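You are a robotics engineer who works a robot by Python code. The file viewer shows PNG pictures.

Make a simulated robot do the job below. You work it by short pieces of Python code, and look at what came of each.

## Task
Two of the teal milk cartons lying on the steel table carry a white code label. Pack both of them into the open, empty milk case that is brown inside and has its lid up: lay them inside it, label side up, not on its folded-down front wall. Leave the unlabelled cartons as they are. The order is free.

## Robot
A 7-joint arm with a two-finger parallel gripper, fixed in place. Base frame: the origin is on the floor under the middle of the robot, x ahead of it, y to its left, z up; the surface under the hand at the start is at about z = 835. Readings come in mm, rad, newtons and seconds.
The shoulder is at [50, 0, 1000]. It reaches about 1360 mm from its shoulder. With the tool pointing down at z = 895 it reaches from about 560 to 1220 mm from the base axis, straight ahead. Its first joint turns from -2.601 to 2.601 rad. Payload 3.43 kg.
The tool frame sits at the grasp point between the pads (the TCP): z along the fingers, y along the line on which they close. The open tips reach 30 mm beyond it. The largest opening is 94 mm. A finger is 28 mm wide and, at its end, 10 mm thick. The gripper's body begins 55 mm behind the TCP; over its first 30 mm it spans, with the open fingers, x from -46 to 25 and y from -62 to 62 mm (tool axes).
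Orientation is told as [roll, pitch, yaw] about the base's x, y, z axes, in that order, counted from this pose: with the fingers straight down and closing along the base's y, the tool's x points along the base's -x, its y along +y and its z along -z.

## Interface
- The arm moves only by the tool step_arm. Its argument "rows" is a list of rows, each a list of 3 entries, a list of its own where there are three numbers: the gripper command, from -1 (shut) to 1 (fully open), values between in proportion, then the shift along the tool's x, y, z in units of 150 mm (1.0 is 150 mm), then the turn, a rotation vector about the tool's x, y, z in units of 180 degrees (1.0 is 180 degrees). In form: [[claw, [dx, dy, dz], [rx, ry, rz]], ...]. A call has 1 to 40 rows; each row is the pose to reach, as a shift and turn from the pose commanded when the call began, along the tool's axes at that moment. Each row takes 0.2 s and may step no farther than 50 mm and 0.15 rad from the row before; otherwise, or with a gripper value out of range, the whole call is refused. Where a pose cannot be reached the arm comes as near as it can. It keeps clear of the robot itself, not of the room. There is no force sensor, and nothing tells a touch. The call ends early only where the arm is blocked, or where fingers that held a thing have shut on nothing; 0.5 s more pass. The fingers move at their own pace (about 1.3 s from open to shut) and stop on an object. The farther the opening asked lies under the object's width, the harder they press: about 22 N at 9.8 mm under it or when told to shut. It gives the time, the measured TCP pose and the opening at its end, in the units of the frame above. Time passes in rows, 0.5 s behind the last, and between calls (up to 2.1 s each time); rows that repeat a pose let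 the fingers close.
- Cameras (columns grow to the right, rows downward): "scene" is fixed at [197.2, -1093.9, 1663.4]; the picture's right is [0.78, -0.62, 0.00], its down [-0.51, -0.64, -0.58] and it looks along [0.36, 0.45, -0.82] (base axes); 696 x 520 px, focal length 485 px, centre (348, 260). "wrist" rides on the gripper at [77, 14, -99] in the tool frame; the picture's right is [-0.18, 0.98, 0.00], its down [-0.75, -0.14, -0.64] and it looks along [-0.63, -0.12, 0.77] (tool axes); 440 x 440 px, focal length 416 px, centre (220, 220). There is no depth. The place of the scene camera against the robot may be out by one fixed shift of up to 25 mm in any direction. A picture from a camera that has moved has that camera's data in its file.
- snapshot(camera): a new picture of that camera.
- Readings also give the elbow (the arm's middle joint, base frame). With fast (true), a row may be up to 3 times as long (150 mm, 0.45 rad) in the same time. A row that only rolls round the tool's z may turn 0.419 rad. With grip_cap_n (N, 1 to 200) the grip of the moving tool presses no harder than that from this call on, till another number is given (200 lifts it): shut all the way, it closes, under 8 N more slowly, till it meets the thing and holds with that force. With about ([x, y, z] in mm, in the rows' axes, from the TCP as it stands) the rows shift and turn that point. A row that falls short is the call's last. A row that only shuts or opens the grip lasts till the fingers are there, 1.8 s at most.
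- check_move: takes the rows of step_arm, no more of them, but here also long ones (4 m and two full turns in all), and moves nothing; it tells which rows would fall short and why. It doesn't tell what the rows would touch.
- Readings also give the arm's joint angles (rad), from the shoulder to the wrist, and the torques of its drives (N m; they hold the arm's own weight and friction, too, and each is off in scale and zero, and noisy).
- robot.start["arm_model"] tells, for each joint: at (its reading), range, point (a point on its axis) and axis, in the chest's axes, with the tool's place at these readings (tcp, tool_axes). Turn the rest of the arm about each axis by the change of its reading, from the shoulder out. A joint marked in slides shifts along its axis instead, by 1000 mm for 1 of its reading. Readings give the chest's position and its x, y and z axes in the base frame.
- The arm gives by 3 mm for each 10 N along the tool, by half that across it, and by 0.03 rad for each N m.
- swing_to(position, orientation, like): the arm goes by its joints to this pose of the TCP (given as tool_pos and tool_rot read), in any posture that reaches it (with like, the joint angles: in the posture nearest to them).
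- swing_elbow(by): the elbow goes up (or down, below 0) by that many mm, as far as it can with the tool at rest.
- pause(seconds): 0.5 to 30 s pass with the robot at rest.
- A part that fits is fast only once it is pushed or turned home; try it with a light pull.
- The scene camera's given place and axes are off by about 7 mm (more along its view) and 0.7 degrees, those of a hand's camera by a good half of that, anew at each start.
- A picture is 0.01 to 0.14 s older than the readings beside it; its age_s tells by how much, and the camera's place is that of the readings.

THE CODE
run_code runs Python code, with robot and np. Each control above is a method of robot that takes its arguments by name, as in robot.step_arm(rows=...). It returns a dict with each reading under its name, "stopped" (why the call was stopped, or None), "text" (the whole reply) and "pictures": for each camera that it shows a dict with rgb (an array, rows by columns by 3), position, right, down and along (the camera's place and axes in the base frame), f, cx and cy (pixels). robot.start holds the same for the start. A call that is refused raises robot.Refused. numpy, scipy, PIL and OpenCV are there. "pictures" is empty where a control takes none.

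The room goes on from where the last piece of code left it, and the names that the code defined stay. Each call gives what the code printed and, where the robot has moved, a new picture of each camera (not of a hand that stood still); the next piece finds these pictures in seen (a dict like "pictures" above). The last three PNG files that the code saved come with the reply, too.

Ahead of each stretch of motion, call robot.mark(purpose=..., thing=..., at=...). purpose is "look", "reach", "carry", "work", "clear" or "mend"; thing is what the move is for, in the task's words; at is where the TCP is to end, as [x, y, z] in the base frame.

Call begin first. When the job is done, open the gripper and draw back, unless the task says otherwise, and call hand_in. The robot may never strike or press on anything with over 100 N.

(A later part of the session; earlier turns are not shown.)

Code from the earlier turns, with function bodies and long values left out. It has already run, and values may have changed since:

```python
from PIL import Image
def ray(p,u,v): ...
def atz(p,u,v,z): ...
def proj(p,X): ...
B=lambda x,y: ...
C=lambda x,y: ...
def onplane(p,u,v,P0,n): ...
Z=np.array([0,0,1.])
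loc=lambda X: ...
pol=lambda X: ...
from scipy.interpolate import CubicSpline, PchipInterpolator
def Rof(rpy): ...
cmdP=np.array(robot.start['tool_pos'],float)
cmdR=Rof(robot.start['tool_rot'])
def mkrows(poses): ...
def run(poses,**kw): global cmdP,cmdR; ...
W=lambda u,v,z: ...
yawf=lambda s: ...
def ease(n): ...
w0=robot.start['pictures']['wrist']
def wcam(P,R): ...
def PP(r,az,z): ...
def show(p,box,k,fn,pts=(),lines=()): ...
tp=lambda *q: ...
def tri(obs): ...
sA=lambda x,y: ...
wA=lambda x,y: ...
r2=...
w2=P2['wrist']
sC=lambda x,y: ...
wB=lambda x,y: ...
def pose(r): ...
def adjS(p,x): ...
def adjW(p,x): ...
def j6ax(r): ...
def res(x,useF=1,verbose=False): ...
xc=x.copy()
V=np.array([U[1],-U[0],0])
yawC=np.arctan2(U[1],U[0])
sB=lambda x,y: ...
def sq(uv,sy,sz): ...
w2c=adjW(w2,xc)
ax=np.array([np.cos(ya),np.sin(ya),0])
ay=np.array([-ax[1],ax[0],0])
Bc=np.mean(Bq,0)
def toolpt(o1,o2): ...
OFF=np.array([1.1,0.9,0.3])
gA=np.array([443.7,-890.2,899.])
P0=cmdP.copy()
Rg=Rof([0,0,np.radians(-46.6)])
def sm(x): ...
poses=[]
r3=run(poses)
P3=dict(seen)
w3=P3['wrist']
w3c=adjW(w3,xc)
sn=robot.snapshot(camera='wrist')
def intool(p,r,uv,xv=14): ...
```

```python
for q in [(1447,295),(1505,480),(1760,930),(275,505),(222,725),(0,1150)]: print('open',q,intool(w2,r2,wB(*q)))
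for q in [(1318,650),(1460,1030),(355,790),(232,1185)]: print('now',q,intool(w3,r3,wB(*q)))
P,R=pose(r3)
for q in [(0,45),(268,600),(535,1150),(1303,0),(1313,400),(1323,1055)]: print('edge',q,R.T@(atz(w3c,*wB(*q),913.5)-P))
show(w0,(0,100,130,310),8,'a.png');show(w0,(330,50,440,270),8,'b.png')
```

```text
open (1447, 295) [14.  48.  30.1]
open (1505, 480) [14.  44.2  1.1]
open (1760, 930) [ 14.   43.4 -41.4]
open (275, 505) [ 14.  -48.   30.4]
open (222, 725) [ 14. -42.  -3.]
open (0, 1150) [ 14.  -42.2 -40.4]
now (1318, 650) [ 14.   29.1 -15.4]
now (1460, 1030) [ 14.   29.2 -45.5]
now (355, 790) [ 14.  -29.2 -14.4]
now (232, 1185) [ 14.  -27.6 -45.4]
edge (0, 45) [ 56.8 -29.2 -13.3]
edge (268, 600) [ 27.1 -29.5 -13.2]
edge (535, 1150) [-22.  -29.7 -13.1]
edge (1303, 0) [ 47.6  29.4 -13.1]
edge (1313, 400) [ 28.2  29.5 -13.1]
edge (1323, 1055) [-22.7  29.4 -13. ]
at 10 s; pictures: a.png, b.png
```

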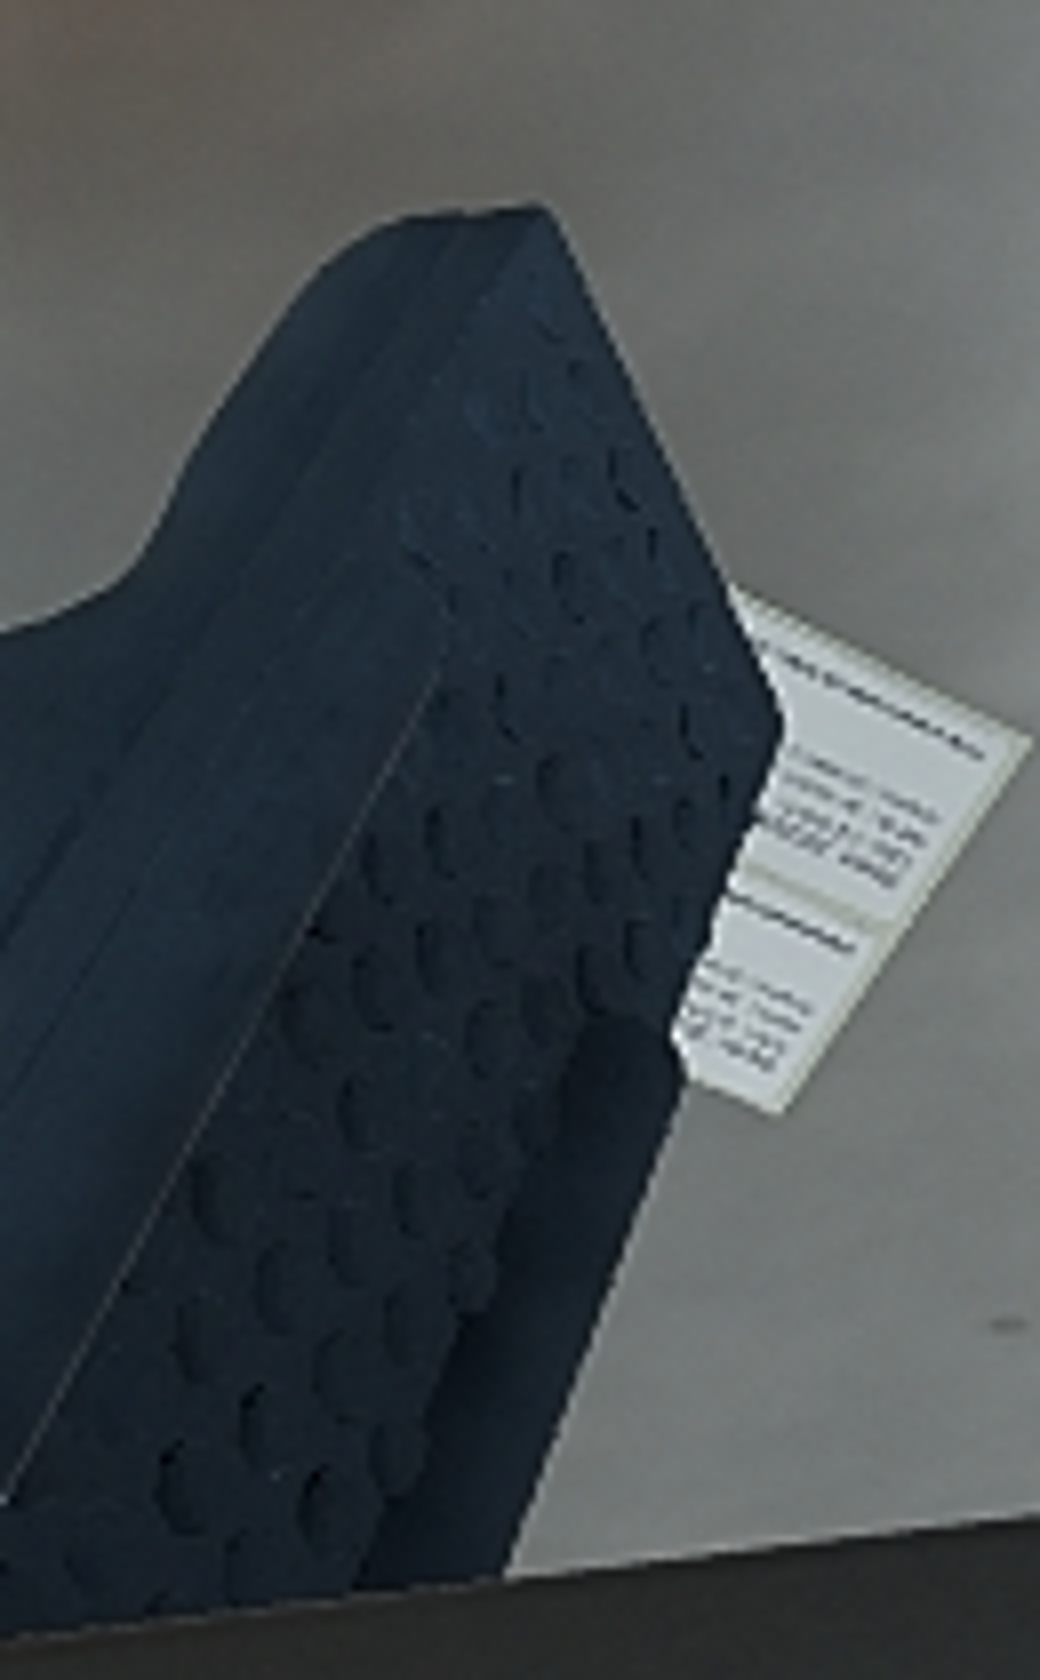

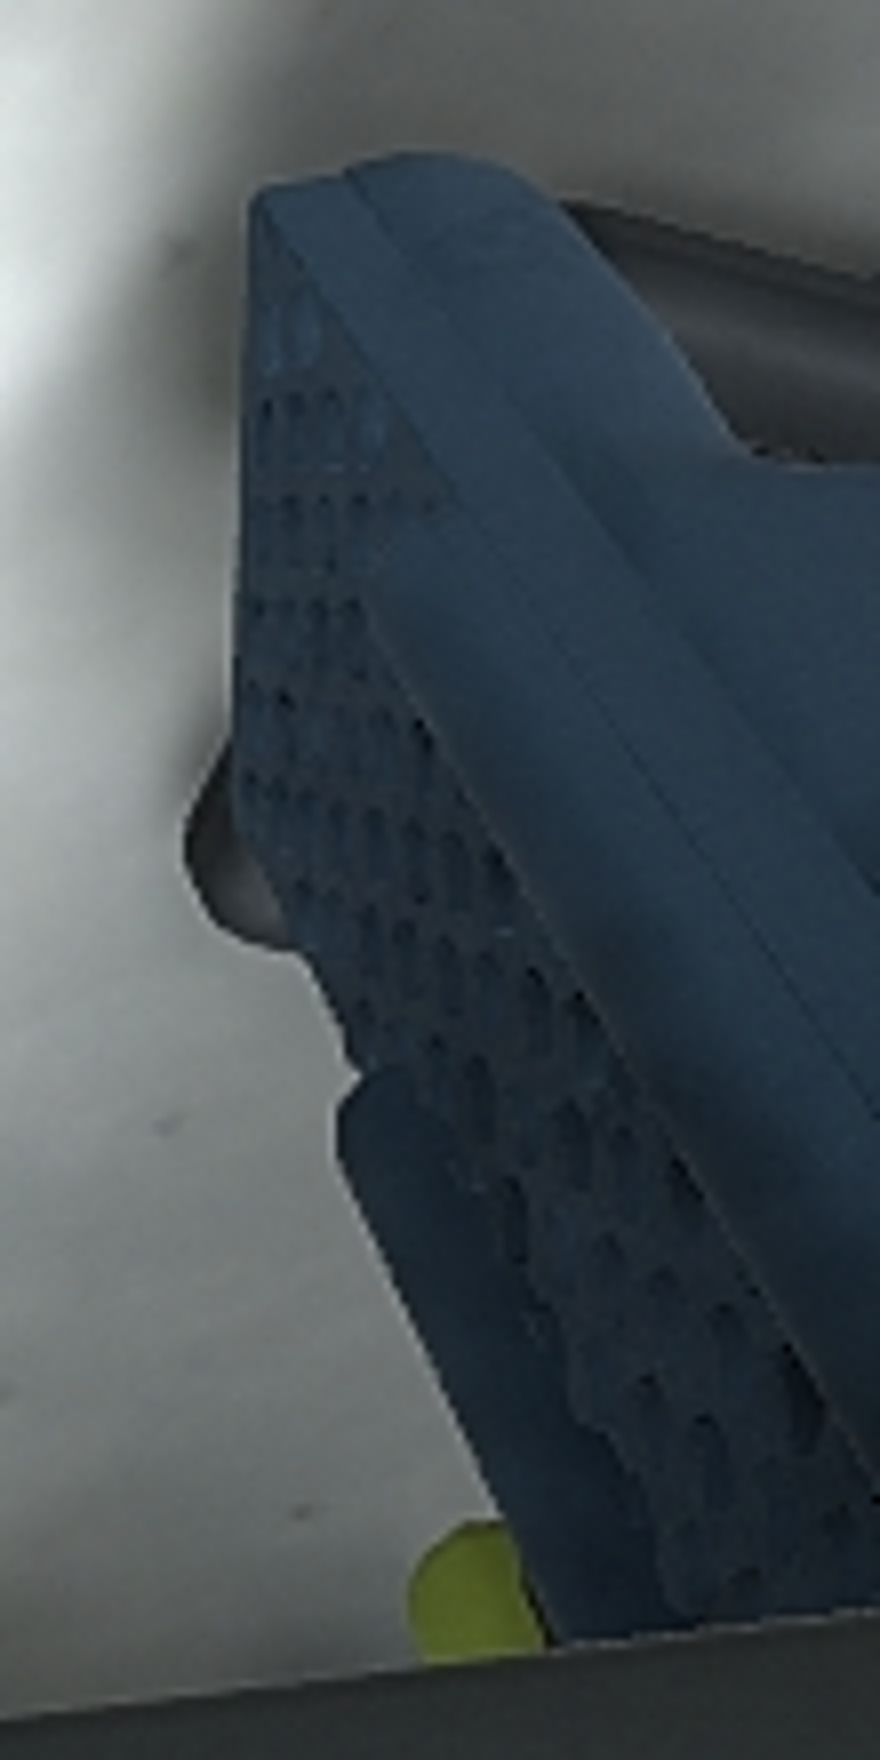

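```python
placeA=W(252,64,903.5)
robot.mark(purpose='carry',thing='first labelled milk carton, into the milk case',at=placeA.tolist())
P0=cmdP.copy()
poses=[(-1,P0+Z*dz-ax*dx,Rg) for dz,dx in ((5,0.7),(16,1.5),(30,2),(42,2))]
r4=run(poses)
```

```text
clock: 11.5
tool_pos: [441.6, -890.5, 940.2]
tool_rot: [-0.003, -0.002, -0.817]
gripper_width: 65.1
joint angles: [1.155, 1.716, 0.222, 0.26, -0.003, -1.712, -0.339]
joint torques: [2.27, 49.37, 8.26, 6.01, -0.06, -0.1, -0.29]
elbow: [402.9, -799.8, 1127.9]
joints allow a turn about the tool's z of: [3.316, -2.618]
chest position: [0.0, -0.3, 1000.3]
chest axes: [[1.0, 0.0, -0.0002], [0.0, 1.0, 0.0004], [0.0002, -0.0004, 1.0]]
cmd [ 443.4 -887.9  941.3] stopped None
at 12 s; pictures: scene, wrist
```

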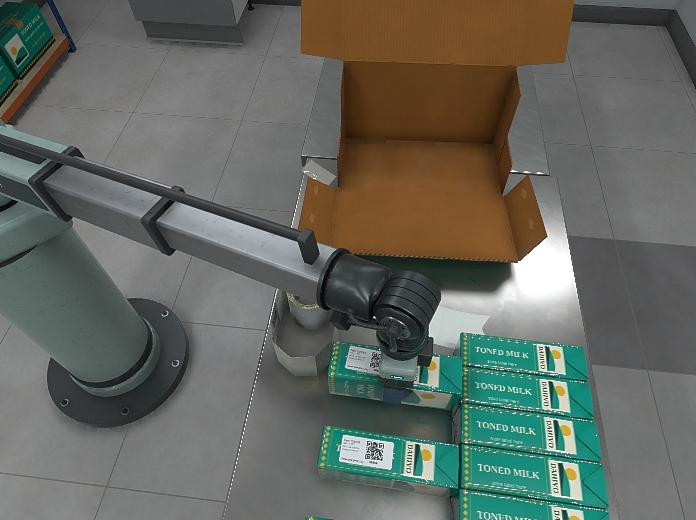

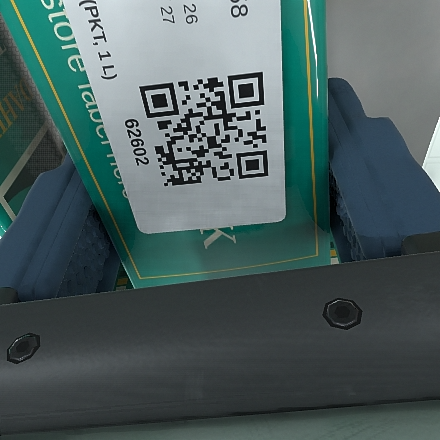

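```python
def curve(wps,n,ya,yb,g=lambda e:-1):
    wps=np.array(wps); tt=np.r_[0,np.cumsum(np.linalg.norm(np.diff(wps,axis=0),axis=1))]
    Lw=np.array([loc(p) for p in wps]); c=PchipInterpolator(tt,Lw)
    return [(g(e),W(*c(e*tt[-1])),Rof([0,0,ya+(yb-ya)*sm((e-0.1)/0.8)])) for e in ease(n)]
l=loc(cmdP)
poses=curve([cmdP,W(l[0],l[1]-4,995),W(150,560,1027),W(238,300,1010),W(252,120,962),W(252,71,925)+OFF],21,np.radians(-46.6),yawC+0.003)
for g,P,R in poses: print(loc(P))
ck=robot.check_move(rows=mkrows(poses))['text']; print(ck)
if ck.startswith('every'):
    r5=run(poses); print(loc(np.array(r5['tool_pos'])))
```

```text
[114.2 648.  961.8]
[114.2 646.3 984.1]
[ 115.   641.7 1000.2]
[ 123.8  620.9 1013.7]
[ 139.1  586.3 1024.1]
[ 153.3  551.5 1027. ]
[ 167.1  517.5 1026.4]
[ 182.1  481.3 1025. ]
[ 197.4  443.5 1022.8]
[ 211.9  404.5 1020. ]
[ 224.4  365.2 1016.6]
[ 233.8  326.  1012.8]
[ 239.5  287.7 1008.5]
[ 243.7  249.5 1002.2]
[247.2 212.6 993.7]
[249.8 178.3 983.9]
[251.3 147.6 973.3]
[252.  121.4 962.6]
[252.1  99.9 950.2]
[252.2  82.7 936.7]
[252.2  69.6 925.3]
every row is in reach
clock: 16.3
tool_pos: [928.8, -547.2, 924.0]
tool_rot: [-0.002, -0.002, -0.719]
gripper_width: 65.1
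joint angles: [0.557, 1.691, 0.255, 0.288, -0.002, -1.689, 0.162]
joint torques: [1.8, 54.14, 7.78, 4.89, -0.15, -0.14, -0.2]
elbow: [840.5, -493.6, 1110.4]
joints allow a turn about the tool's z of: [2.793, -3.142]
chest position: [0.2, -0.2, 1000.3]
chest axes: [[1.0, 0.0001, -0.0003], [-0.0001, 1.0, 0.0002], [0.0003, -0.0002, 1.0]]
cmd [ 929.6 -544.7  925.3] stopped None
[253.3  72.  924. ]
at 16 s; pictures: scene, wrist
```

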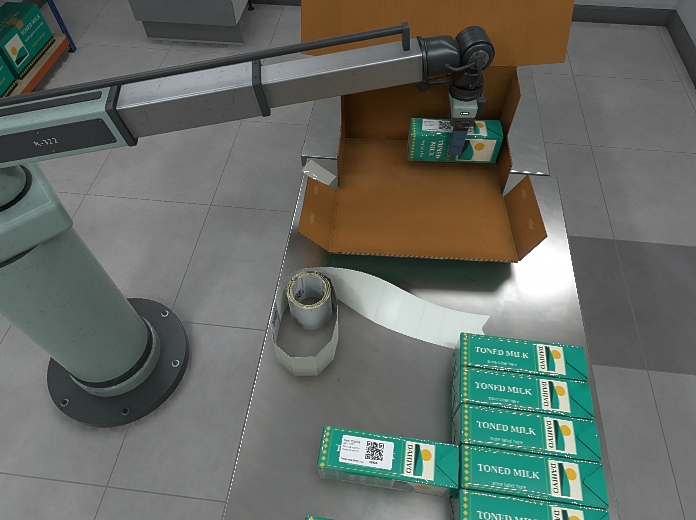

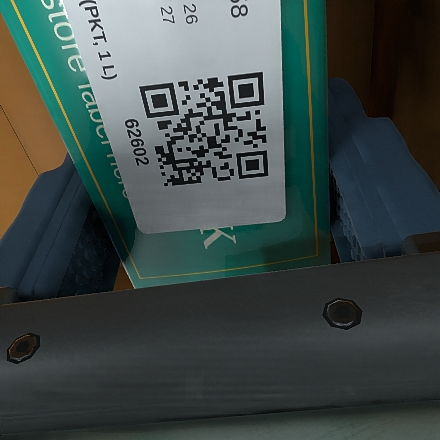

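```python
P5=dict(seen); P,R=pose(r5)
def boxl(P,R,hx=100.5,hy=29.8,z0=-14,z1=65):
    c=lambda a,b,z:P+R@np.array([a*hx,b*hy,z]); L=[]
    cs_=[(1,1),(1,-1),(-1,-1),(-1,1),(1,1)]
    for p,q in zip(cs_[:-1],cs_[1:]): L+=[(c(*p,z0),c(*q,z0)),(c(*p,z1),c(*q,z1)),(c(*p,z0),c(*p,z1))]
    return L
caseL=[(W(0,0,838),W(368,0,838)),(W(368,0,838),W(368,173,838)),(W(368,173,838),W(0,173,838)),(W(368,0,838),W(368,0,1048)),(W(368,82,838),W(368,82,925))]
show(adjS(P5['scene'],xc),(320,10,550,210),6,'a.png',[],boxl(P,R)+caseL)
wp_=adjW(P5['wrist'],xc); wp_['rgb']=(255*(wp_['rgb']/255.)**0.55).astype(np.uint8)
show(wp_,(0,0,440,310),4,'b.png',[],[(W(200,0,838),W(368,0,838))]+caseL[1:2]+[(W(368,173,838),W(200,173,838))]+caseL[3:])
```

```text
at 16 s; pictures: a.png, b.png
```

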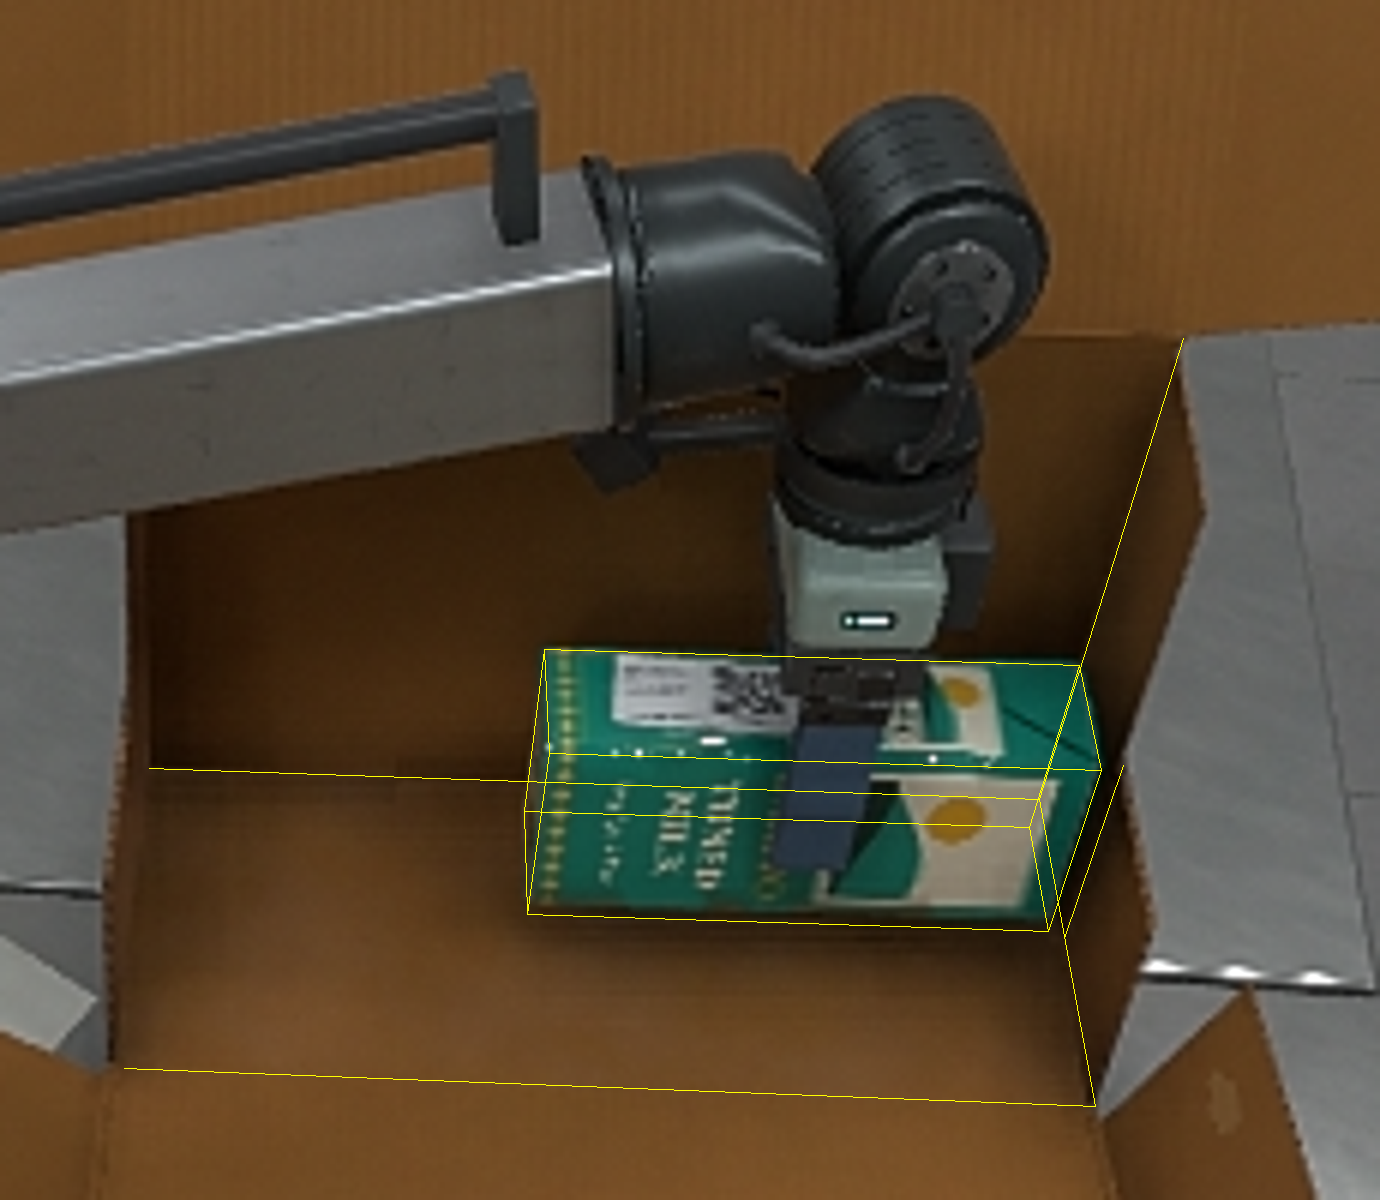

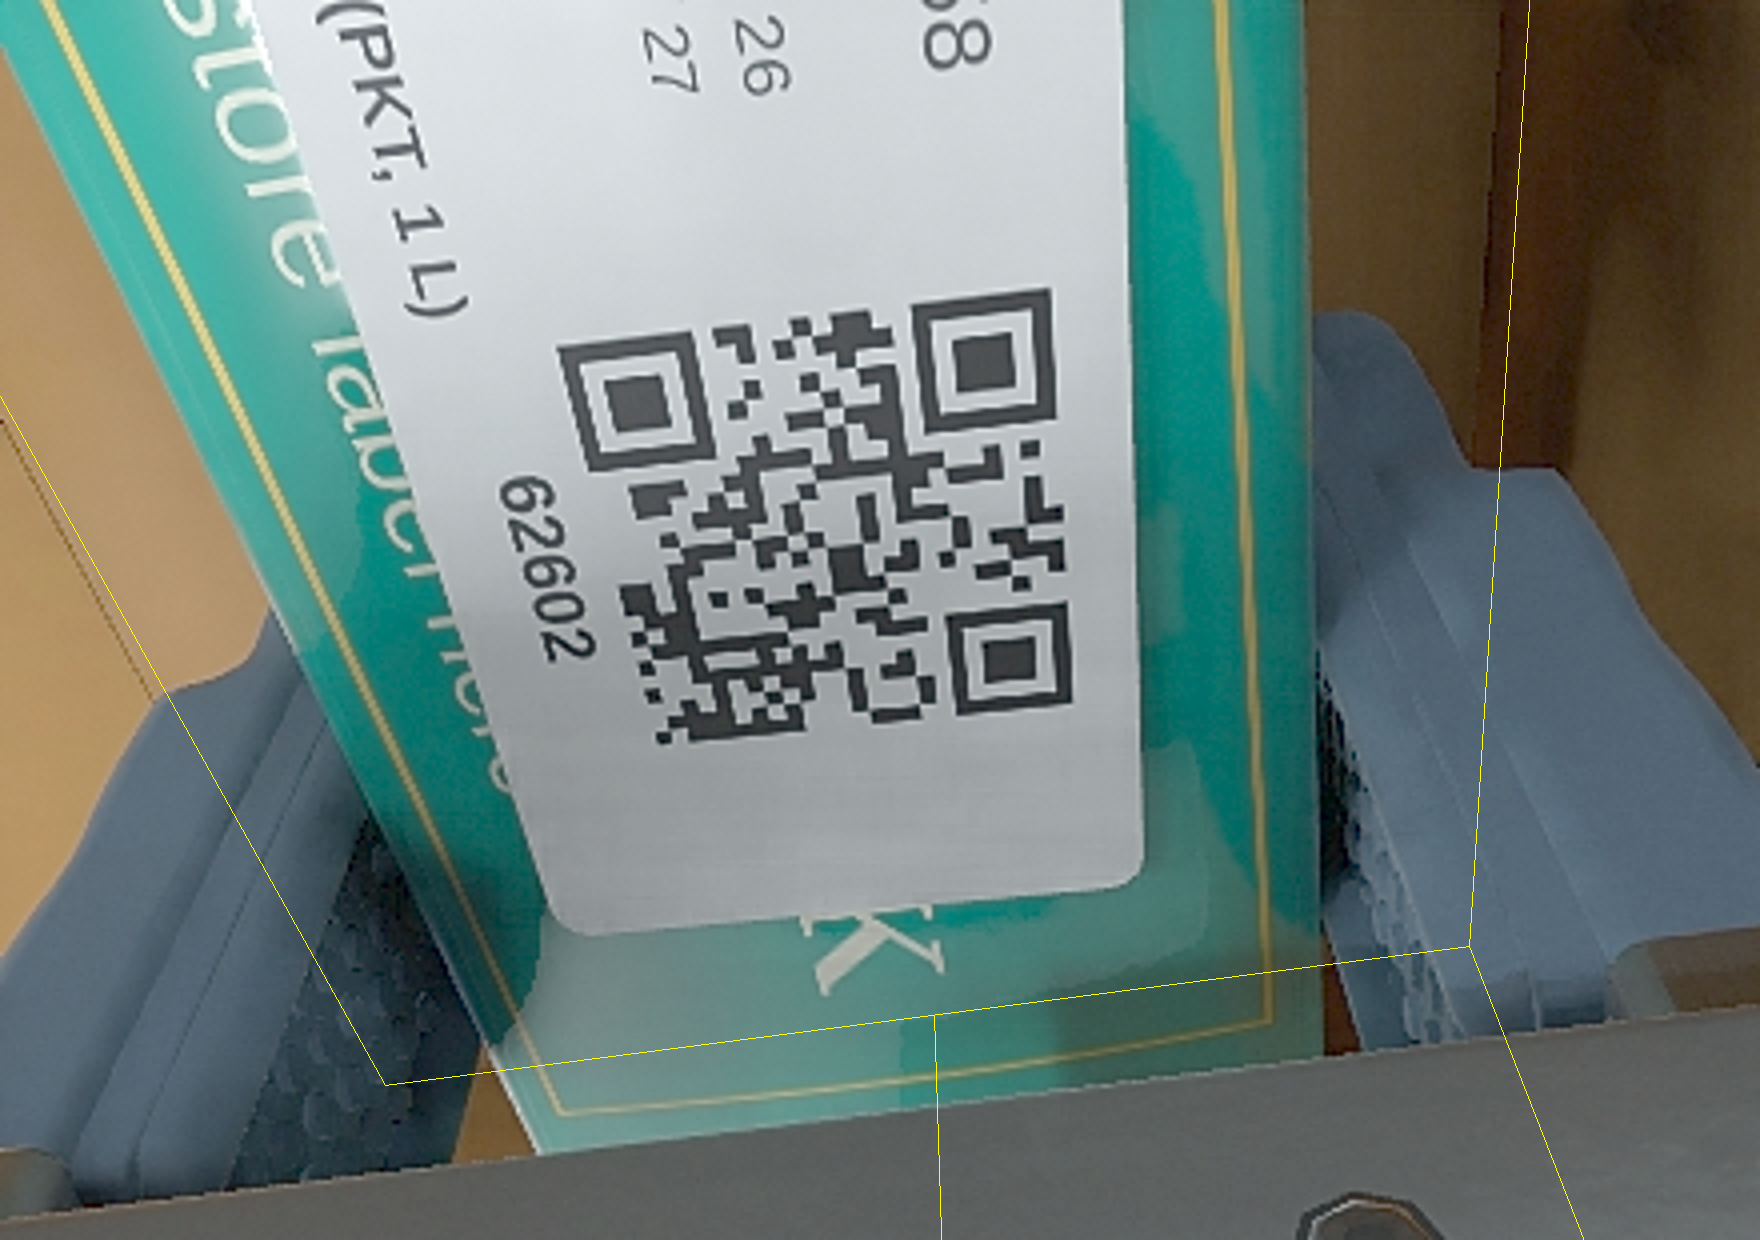

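```python
P0=cmdP.copy(); Rp=cmdR.copy(); P1_=W(252.2,64,902.3)
poses=[(-1,P0+(P1_-P0)*np.array([h,h,e]),Rp) for h,e in ((0.6,0.4),(1,0.8),(1,1))]
r6=run(poses); print(loc(np.array(r6['tool_pos'])))
```

```text
clock: 17.1
tool_pos: [931.9, -542.3, 902.2]
tool_rot: [-0.002, 0.0, -0.719]
gripper_width: 65.1
joint angles: [0.552, 1.67, 0.253, 0.286, -0.002, -1.669, 0.168]
joint torques: [1.2, 53.06, 6.83, 4.63, -0.19, -0.06, -0.28]
elbow: [844.5, -490.6, 1096.8]
joints allow a turn about the tool's z of: [2.793, -3.142]
chest position: [0.2, -0.2, 1000.3]
chest axes: [[1.0, 0.0, -0.0003], [0.0, 1.0, 0.0002], [0.0003, -0.0002, 1.0]]
cmd [ 933.3 -540.4  902.3] stopped None
[252.4  66.3 902.2]
at 17 s; pictures: scene, wrist
```

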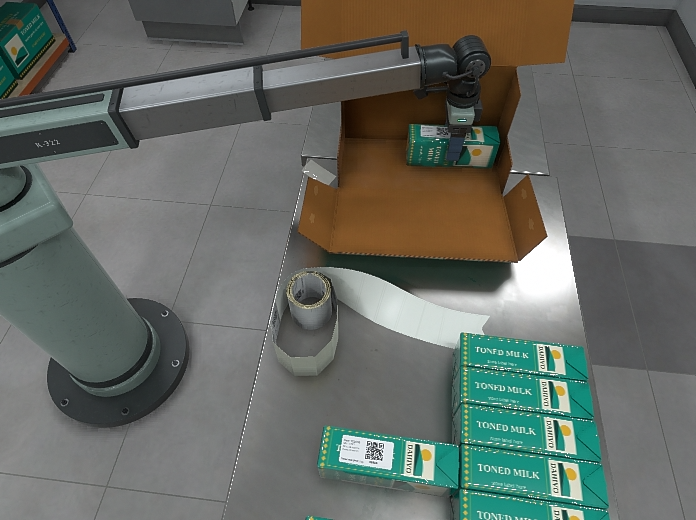

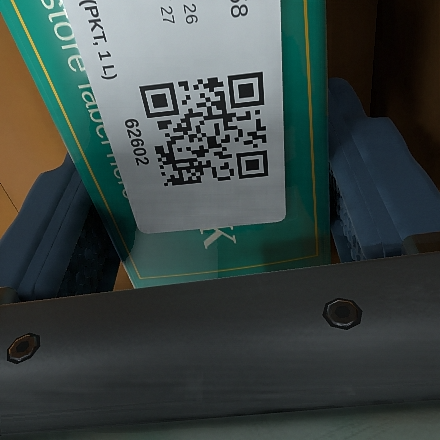

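```python
g0=77/47-1
P0=cmdP.copy(); l=loc(P0)
robot.mark(purpose='clear',thing='first labelled milk carton',at=(P0+Z*62).tolist())
r7=run([(g0,P0,Rp),(g0,P0+Z*10,Rp),(g0,P0+Z*33,Rp),(g0,P0+Z*62+V*1,Rp)])
assert r7['stopped'] is None and r7['gripper_width']>72
P7={c:robot.snapshot(camera=c)['pictures'][c] for c in ('scene','wrist')}
gB=np.array([Bc[0],Bc[1],899.])
hov=gB-ax*22+ay*4+Z*90+OFF
poses=curve([cmdP,W(248,115,995),W(185,420,1020),W(100,715,1010),hov],21,yawC+0.003,np.radians(-46.5),g=lambda e:g0+(1-g0)*sm((e-0.1)*4))
ck=robot.check_move(rows=mkrows(poses))['text']; print(ck)
if ck.startswith('every'):
    robot.mark(purpose='reach',thing='second labelled milk carton',at=gB.tolist())
    r8=run(poses)
```

```text
clock: 18.8
tool_pos: [930.0, -542.1, 964.8]
tool_rot: [-0.002, 0.0, -0.719]
gripper_width: 77.2
joint angles: [0.552, 1.728, 0.257, 0.29, -0.002, -1.728, 0.168]
joint torques: [2.13, 39.36, 7.45, 5.18, -0.21, -0.12, -0.21]
elbow: [845.5, -491.5, 1149.6]
joints allow a turn about the tool's z of: [2.793, -3.142]
chest position: [-0.1, -0.0, 1000.3]
chest axes: [[1.0, 0.0, 0.0], [0.0, 1.0, 0.0], [0.0, 0.0, 1.0]]
cmd [ 932.6 -541.2  964.3] stopped None
every row is in reach
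clock: 23.4
tool_pos: [342.7, -957.4, 988.4]
tool_rot: [0.003, 0.0, -0.812]
gripper_width: 92.0
joint angles: [1.274, 1.756, 0.246, 0.272, 0.003, -1.758, -0.463]
joint torques: [1.48, 39.32, 8.33, 5.28, -0.19, -0.08, -0.13]
elbow: [314.6, -863.8, 1171.2]
joints allow a turn about the tool's z of: [3.316, -2.443]
chest position: [-0.1, -0.0, 1000.3]
chest axes: [[1.0, 0.0, 0.0], [0.0, 1.0, 0.0], [0.0, 0.0, 1.0]]
cmd [ 344.7 -955.8  989.3] stopped None
at 23 s; pictures: scene, wrist
```

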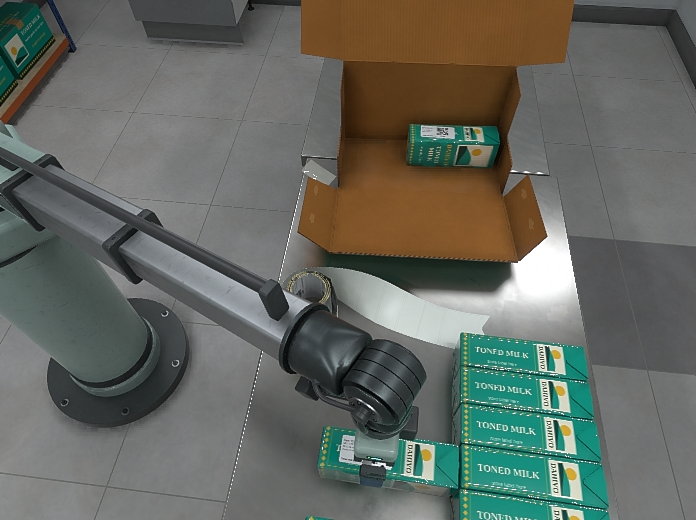

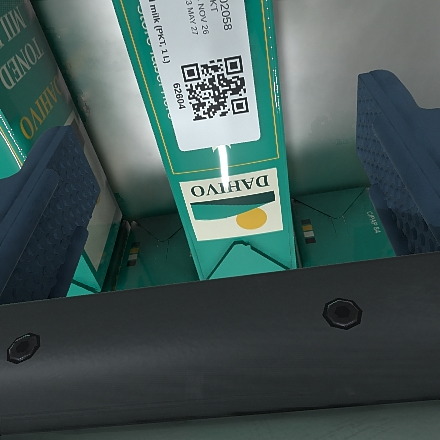

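```python
P8=dict(seen)
RB=Rof([0,0,np.radians(-46.6)])
show(adjW(P8['wrist'],xc),(0,0,440,310),4,'a.png',[],boxl(gB,RB,z0=-13,z1=-13))
PA,RA=pose(r6)
show(adjW(P7['wrist'],xc),(0,0,440,310),4,'b.png',[],boxl(PA,RA,z0=-13,z1=-13)+[(W(200,0,838),W(368,0,838))]+caseL[1:2]+[(W(368,173,838),W(200,173,838))])
show(adjS(P8['scene'],xc),(320,100,530,210),7,'c.png',[],boxl(PA,RA)+caseL)
```

```text
at 23 s; pictures: a.png, b.png, c.png
```

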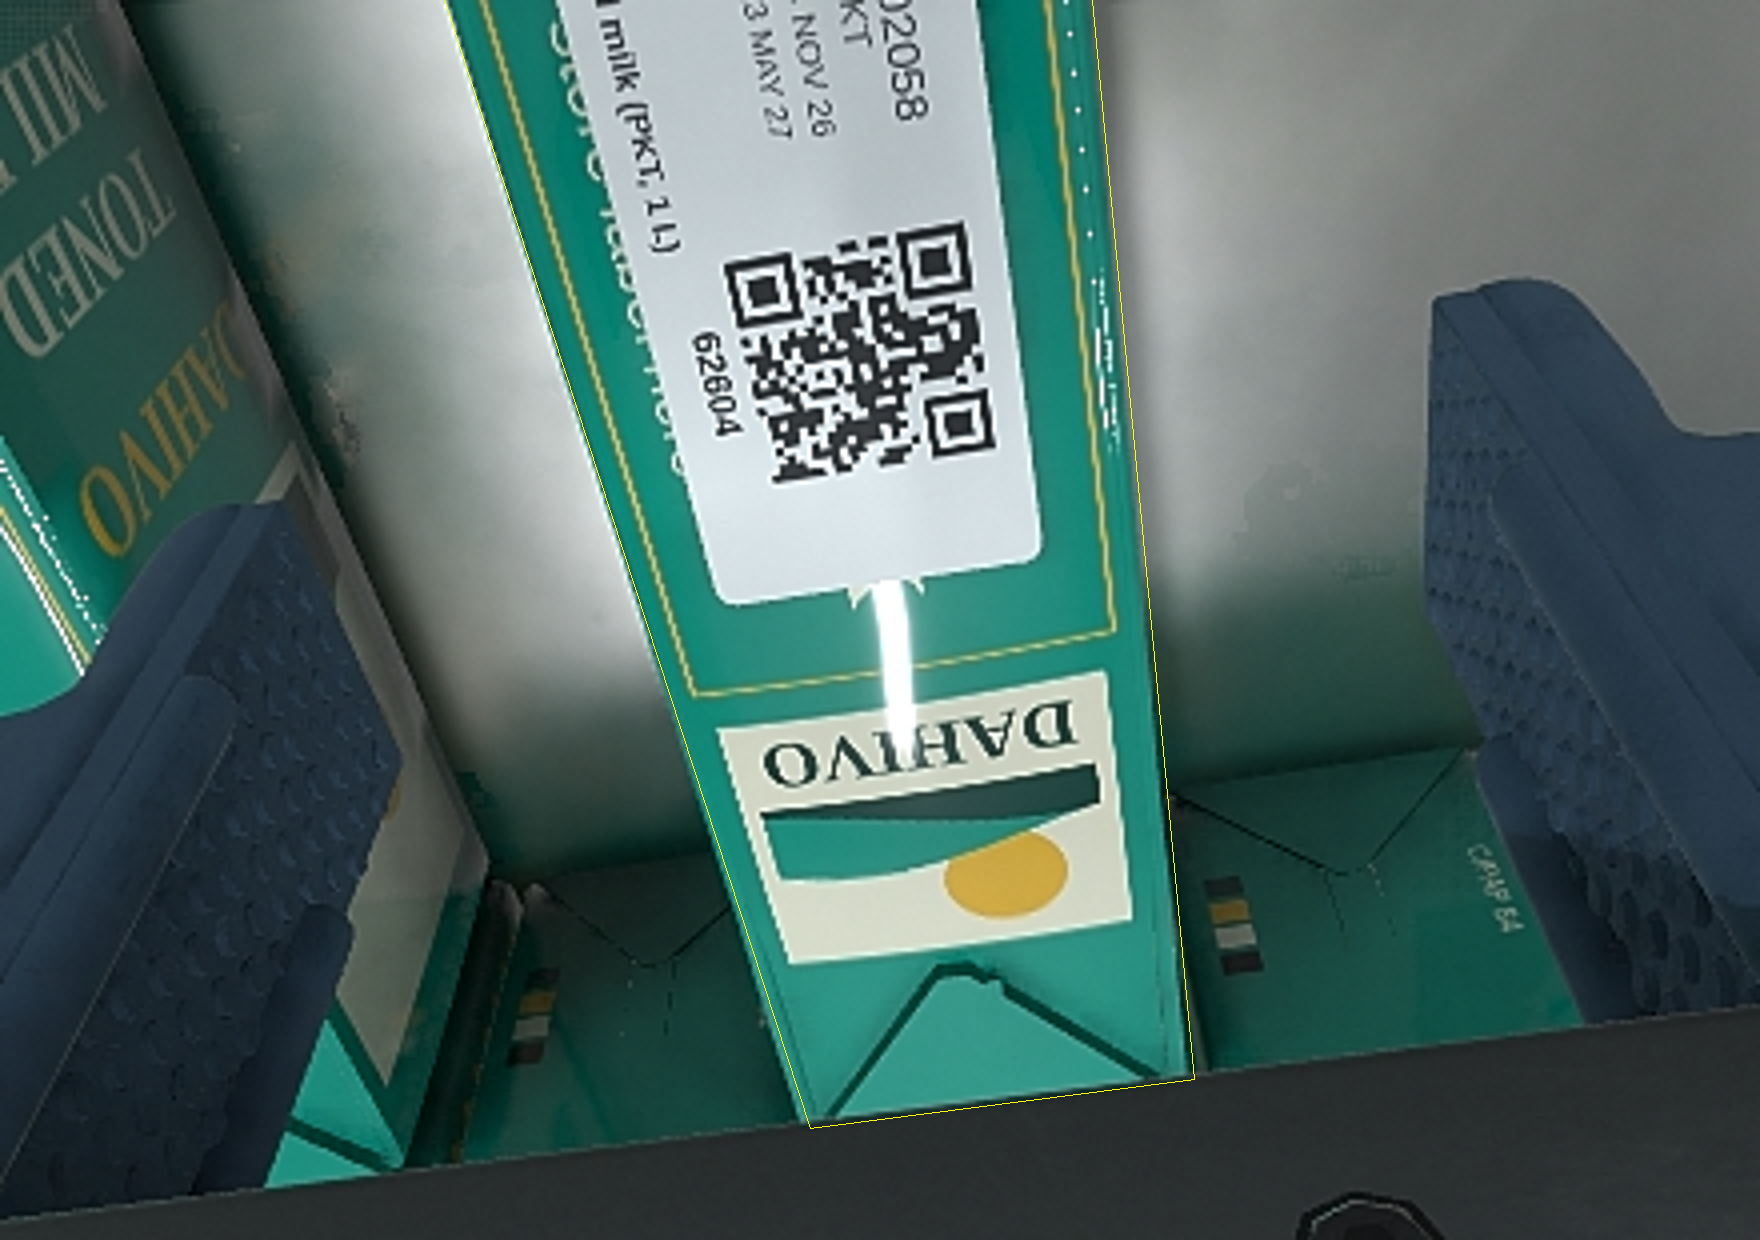

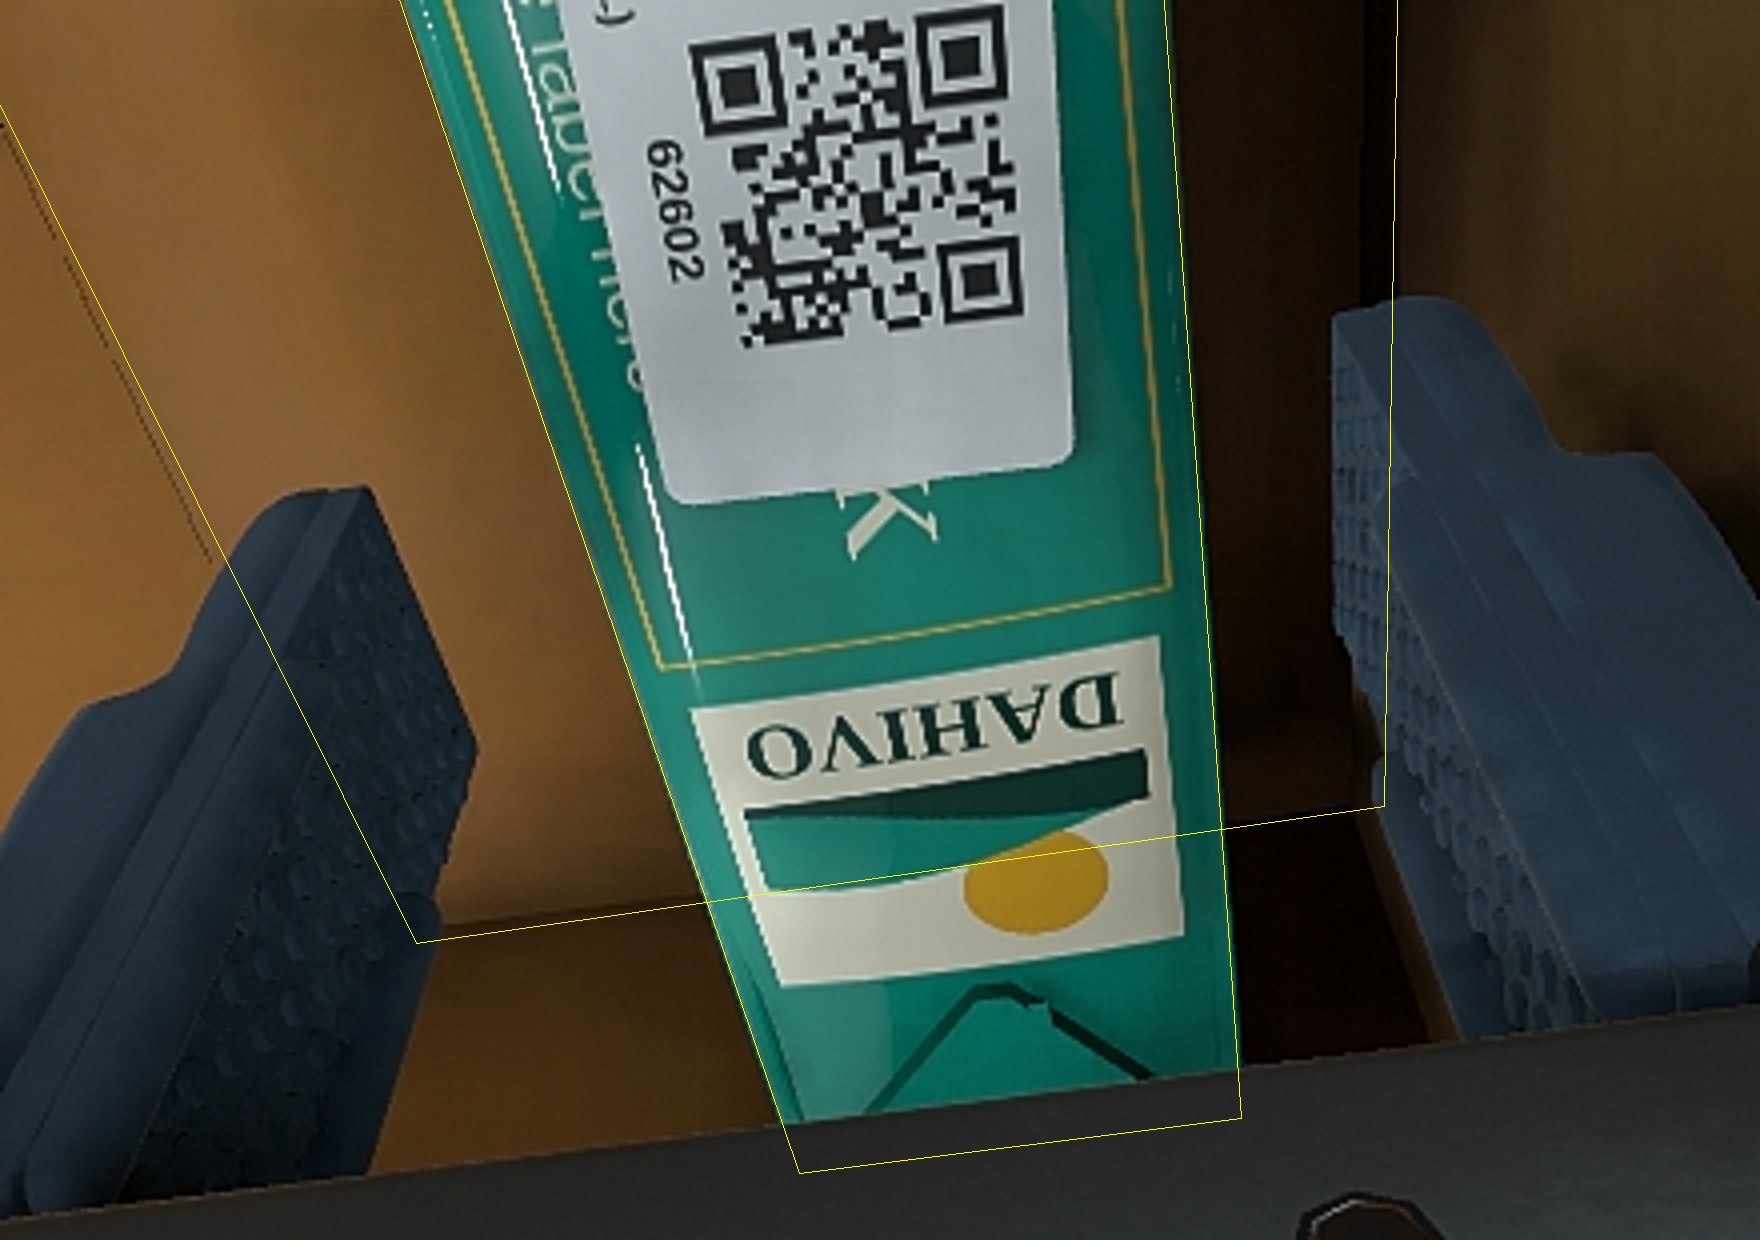

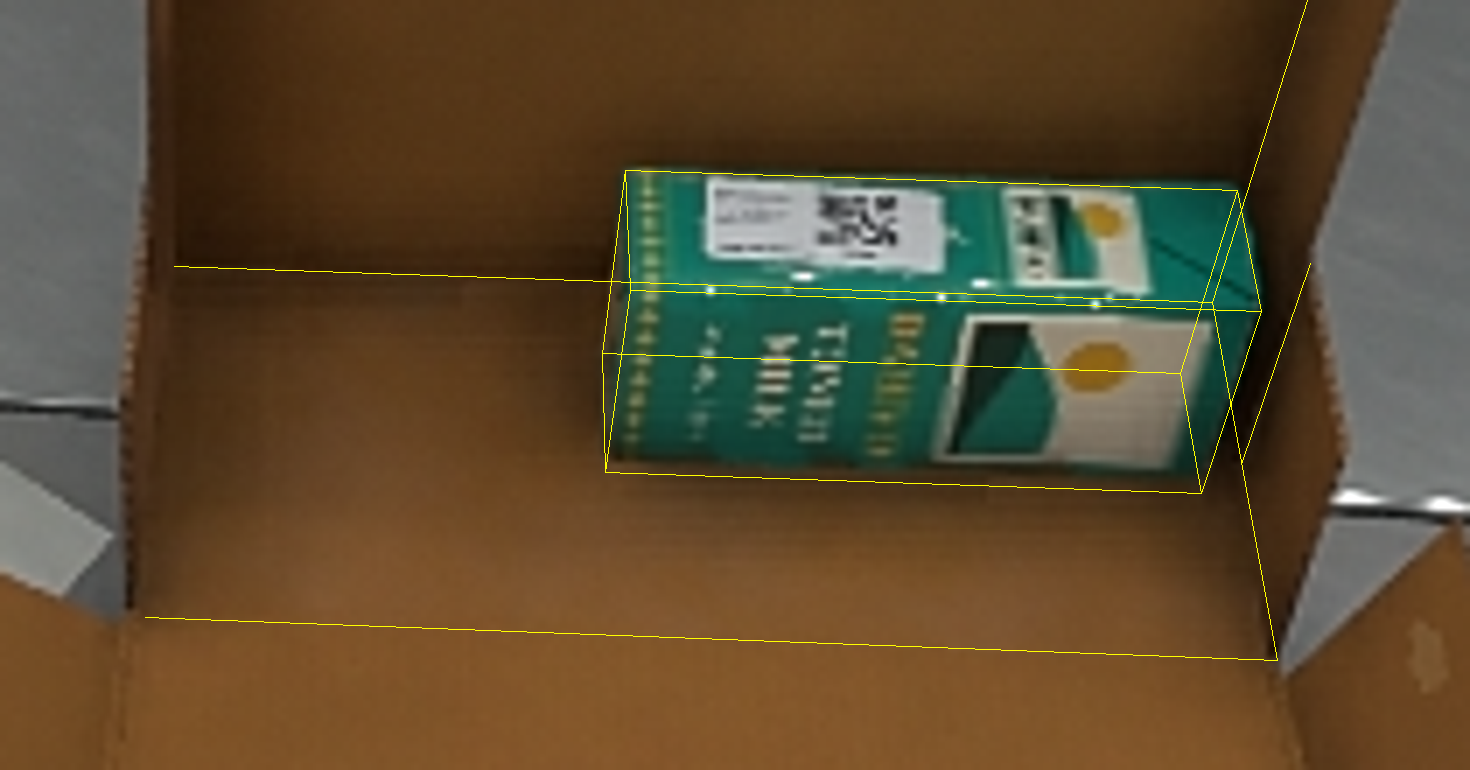

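```python
OFF=np.array([1.5,1.0,0.3])
P0=cmdP.copy(); Rg=Rof([0,0,np.radians(-46.55)])
poses=[]
for e in ease(5):
    h=min(1,e*1.7); h=1-(1-h)**2
    P=P0+(gB+OFF-P0)*np.array([h,h,e]); poses.append((0.96-0.2*e,P,Rg))
poses.append((-1,poses[-1][1],Rg))
r9=run(poses)
if r9['stopped'] is None and 62<r9['gripper_width']<67:
    placeB=W(119,132,902.5)
    robot.mark(purpose='carry',thing='second labelled milk carton, into the milk case',at=placeB.tolist())
    P0=cmdP.copy()
    r10=run([(-1,P0+Z*dz-ax*dx,Rg) for dz,dx in ((5,0.7),(16,1.5),(30,2),(42,2))])
```

```text
clock: 26.0
tool_pos: [355.9, -974.3, 898.8]
tool_rot: [0.002, 0.0, -0.812]
gripper_width: 64.9
joint angles: [1.267, 1.667, 0.25, 0.276, 0.002, -1.669, -0.456]
joint torques: [2.04, 39.89, 6.91, 3.47, -0.29, 0.02, -0.2]
elbow: [329.0, -880.9, 1091.3]
joints allow a turn about the tool's z of: [3.316, -2.443]
chest position: [-0.1, -0.0, 1000.3]
chest axes: [[1.0, 0.0, 0.0], [0.0, 1.0, 0.0], [0.0, 0.0, 1.0]]
cmd [ 357.4 -974.4  899.3] stopped None
clock: 27.2
tool_pos: [353.8, -973.9, 940.2]
tool_rot: [0.002, 0.0, -0.812]
gripper_width: 64.8
joint angles: [1.269, 1.707, 0.253, 0.278, 0.002, -1.709, -0.457]
joint torques: [1.17, 39.8, 6.62, 3.89, -0.3, -0.04, -0.12]
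elbow: [323.9, -880.2, 1123.4]
joints allow a turn about the tool's z of: [3.316, -2.443]
chest position: [-0.1, -0.0, 1000.3]
chest axes: [[1.0, 0.0, 0.0], [0.0, 1.0, 0.0], [0.0, 0.0, 1.0]]
cmd [ 356.  -972.9  941.3] stopped None
at 27 s; pictures: scene, wrist
```

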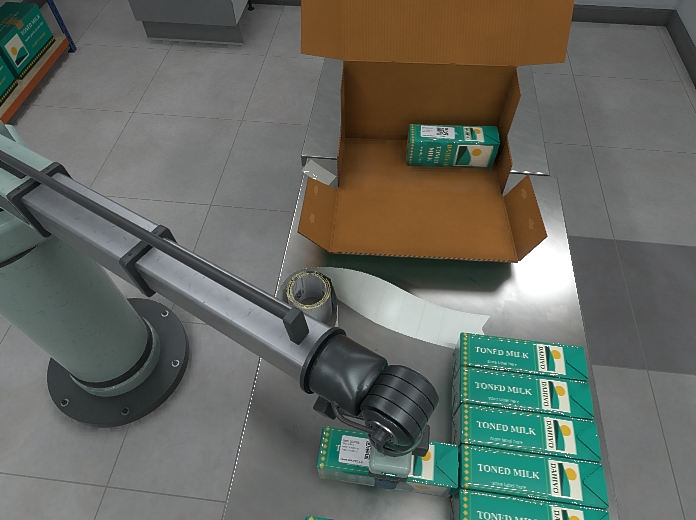

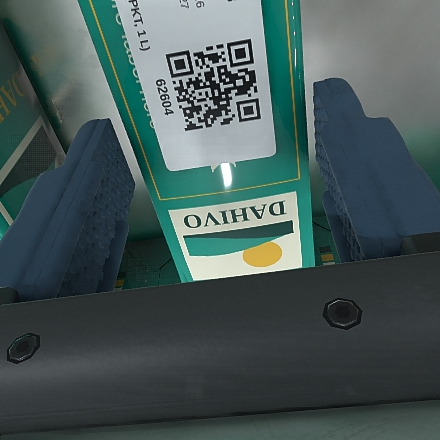

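```python
P10=dict(seen)
show(adjW(P10['wrist'],xc),(0,0,440,310),4,'a.png',[],boxl(gB,RB,z0=-13,z1=-13))
a=np.array(Image.fromarray(P8['scene']['rgb']).crop((305,410,475,520)).resize((1360,880),Image.BICUBIC))
b=np.array(Image.fromarray(P10['scene']['rgb']).crop((305,410,475,520)).resize((1360,880),Image.BICUBIC))
Image.fromarray(np.vstack([a,b])).save('b.png')
print(mkrows([(-1,cmdP,cmdR)]))
print(r9['pictures'].keys(),r10['pictures'].keys(),P10['wrist']['age_s'])
```

```text
[[-1.0, [0.0, 0.0, 0.0], [0.0, 0.0, 0.0]]]
dict_keys([]) dict_keys([]) 0.044
at 27 s; pictures: a.png, b.png
```

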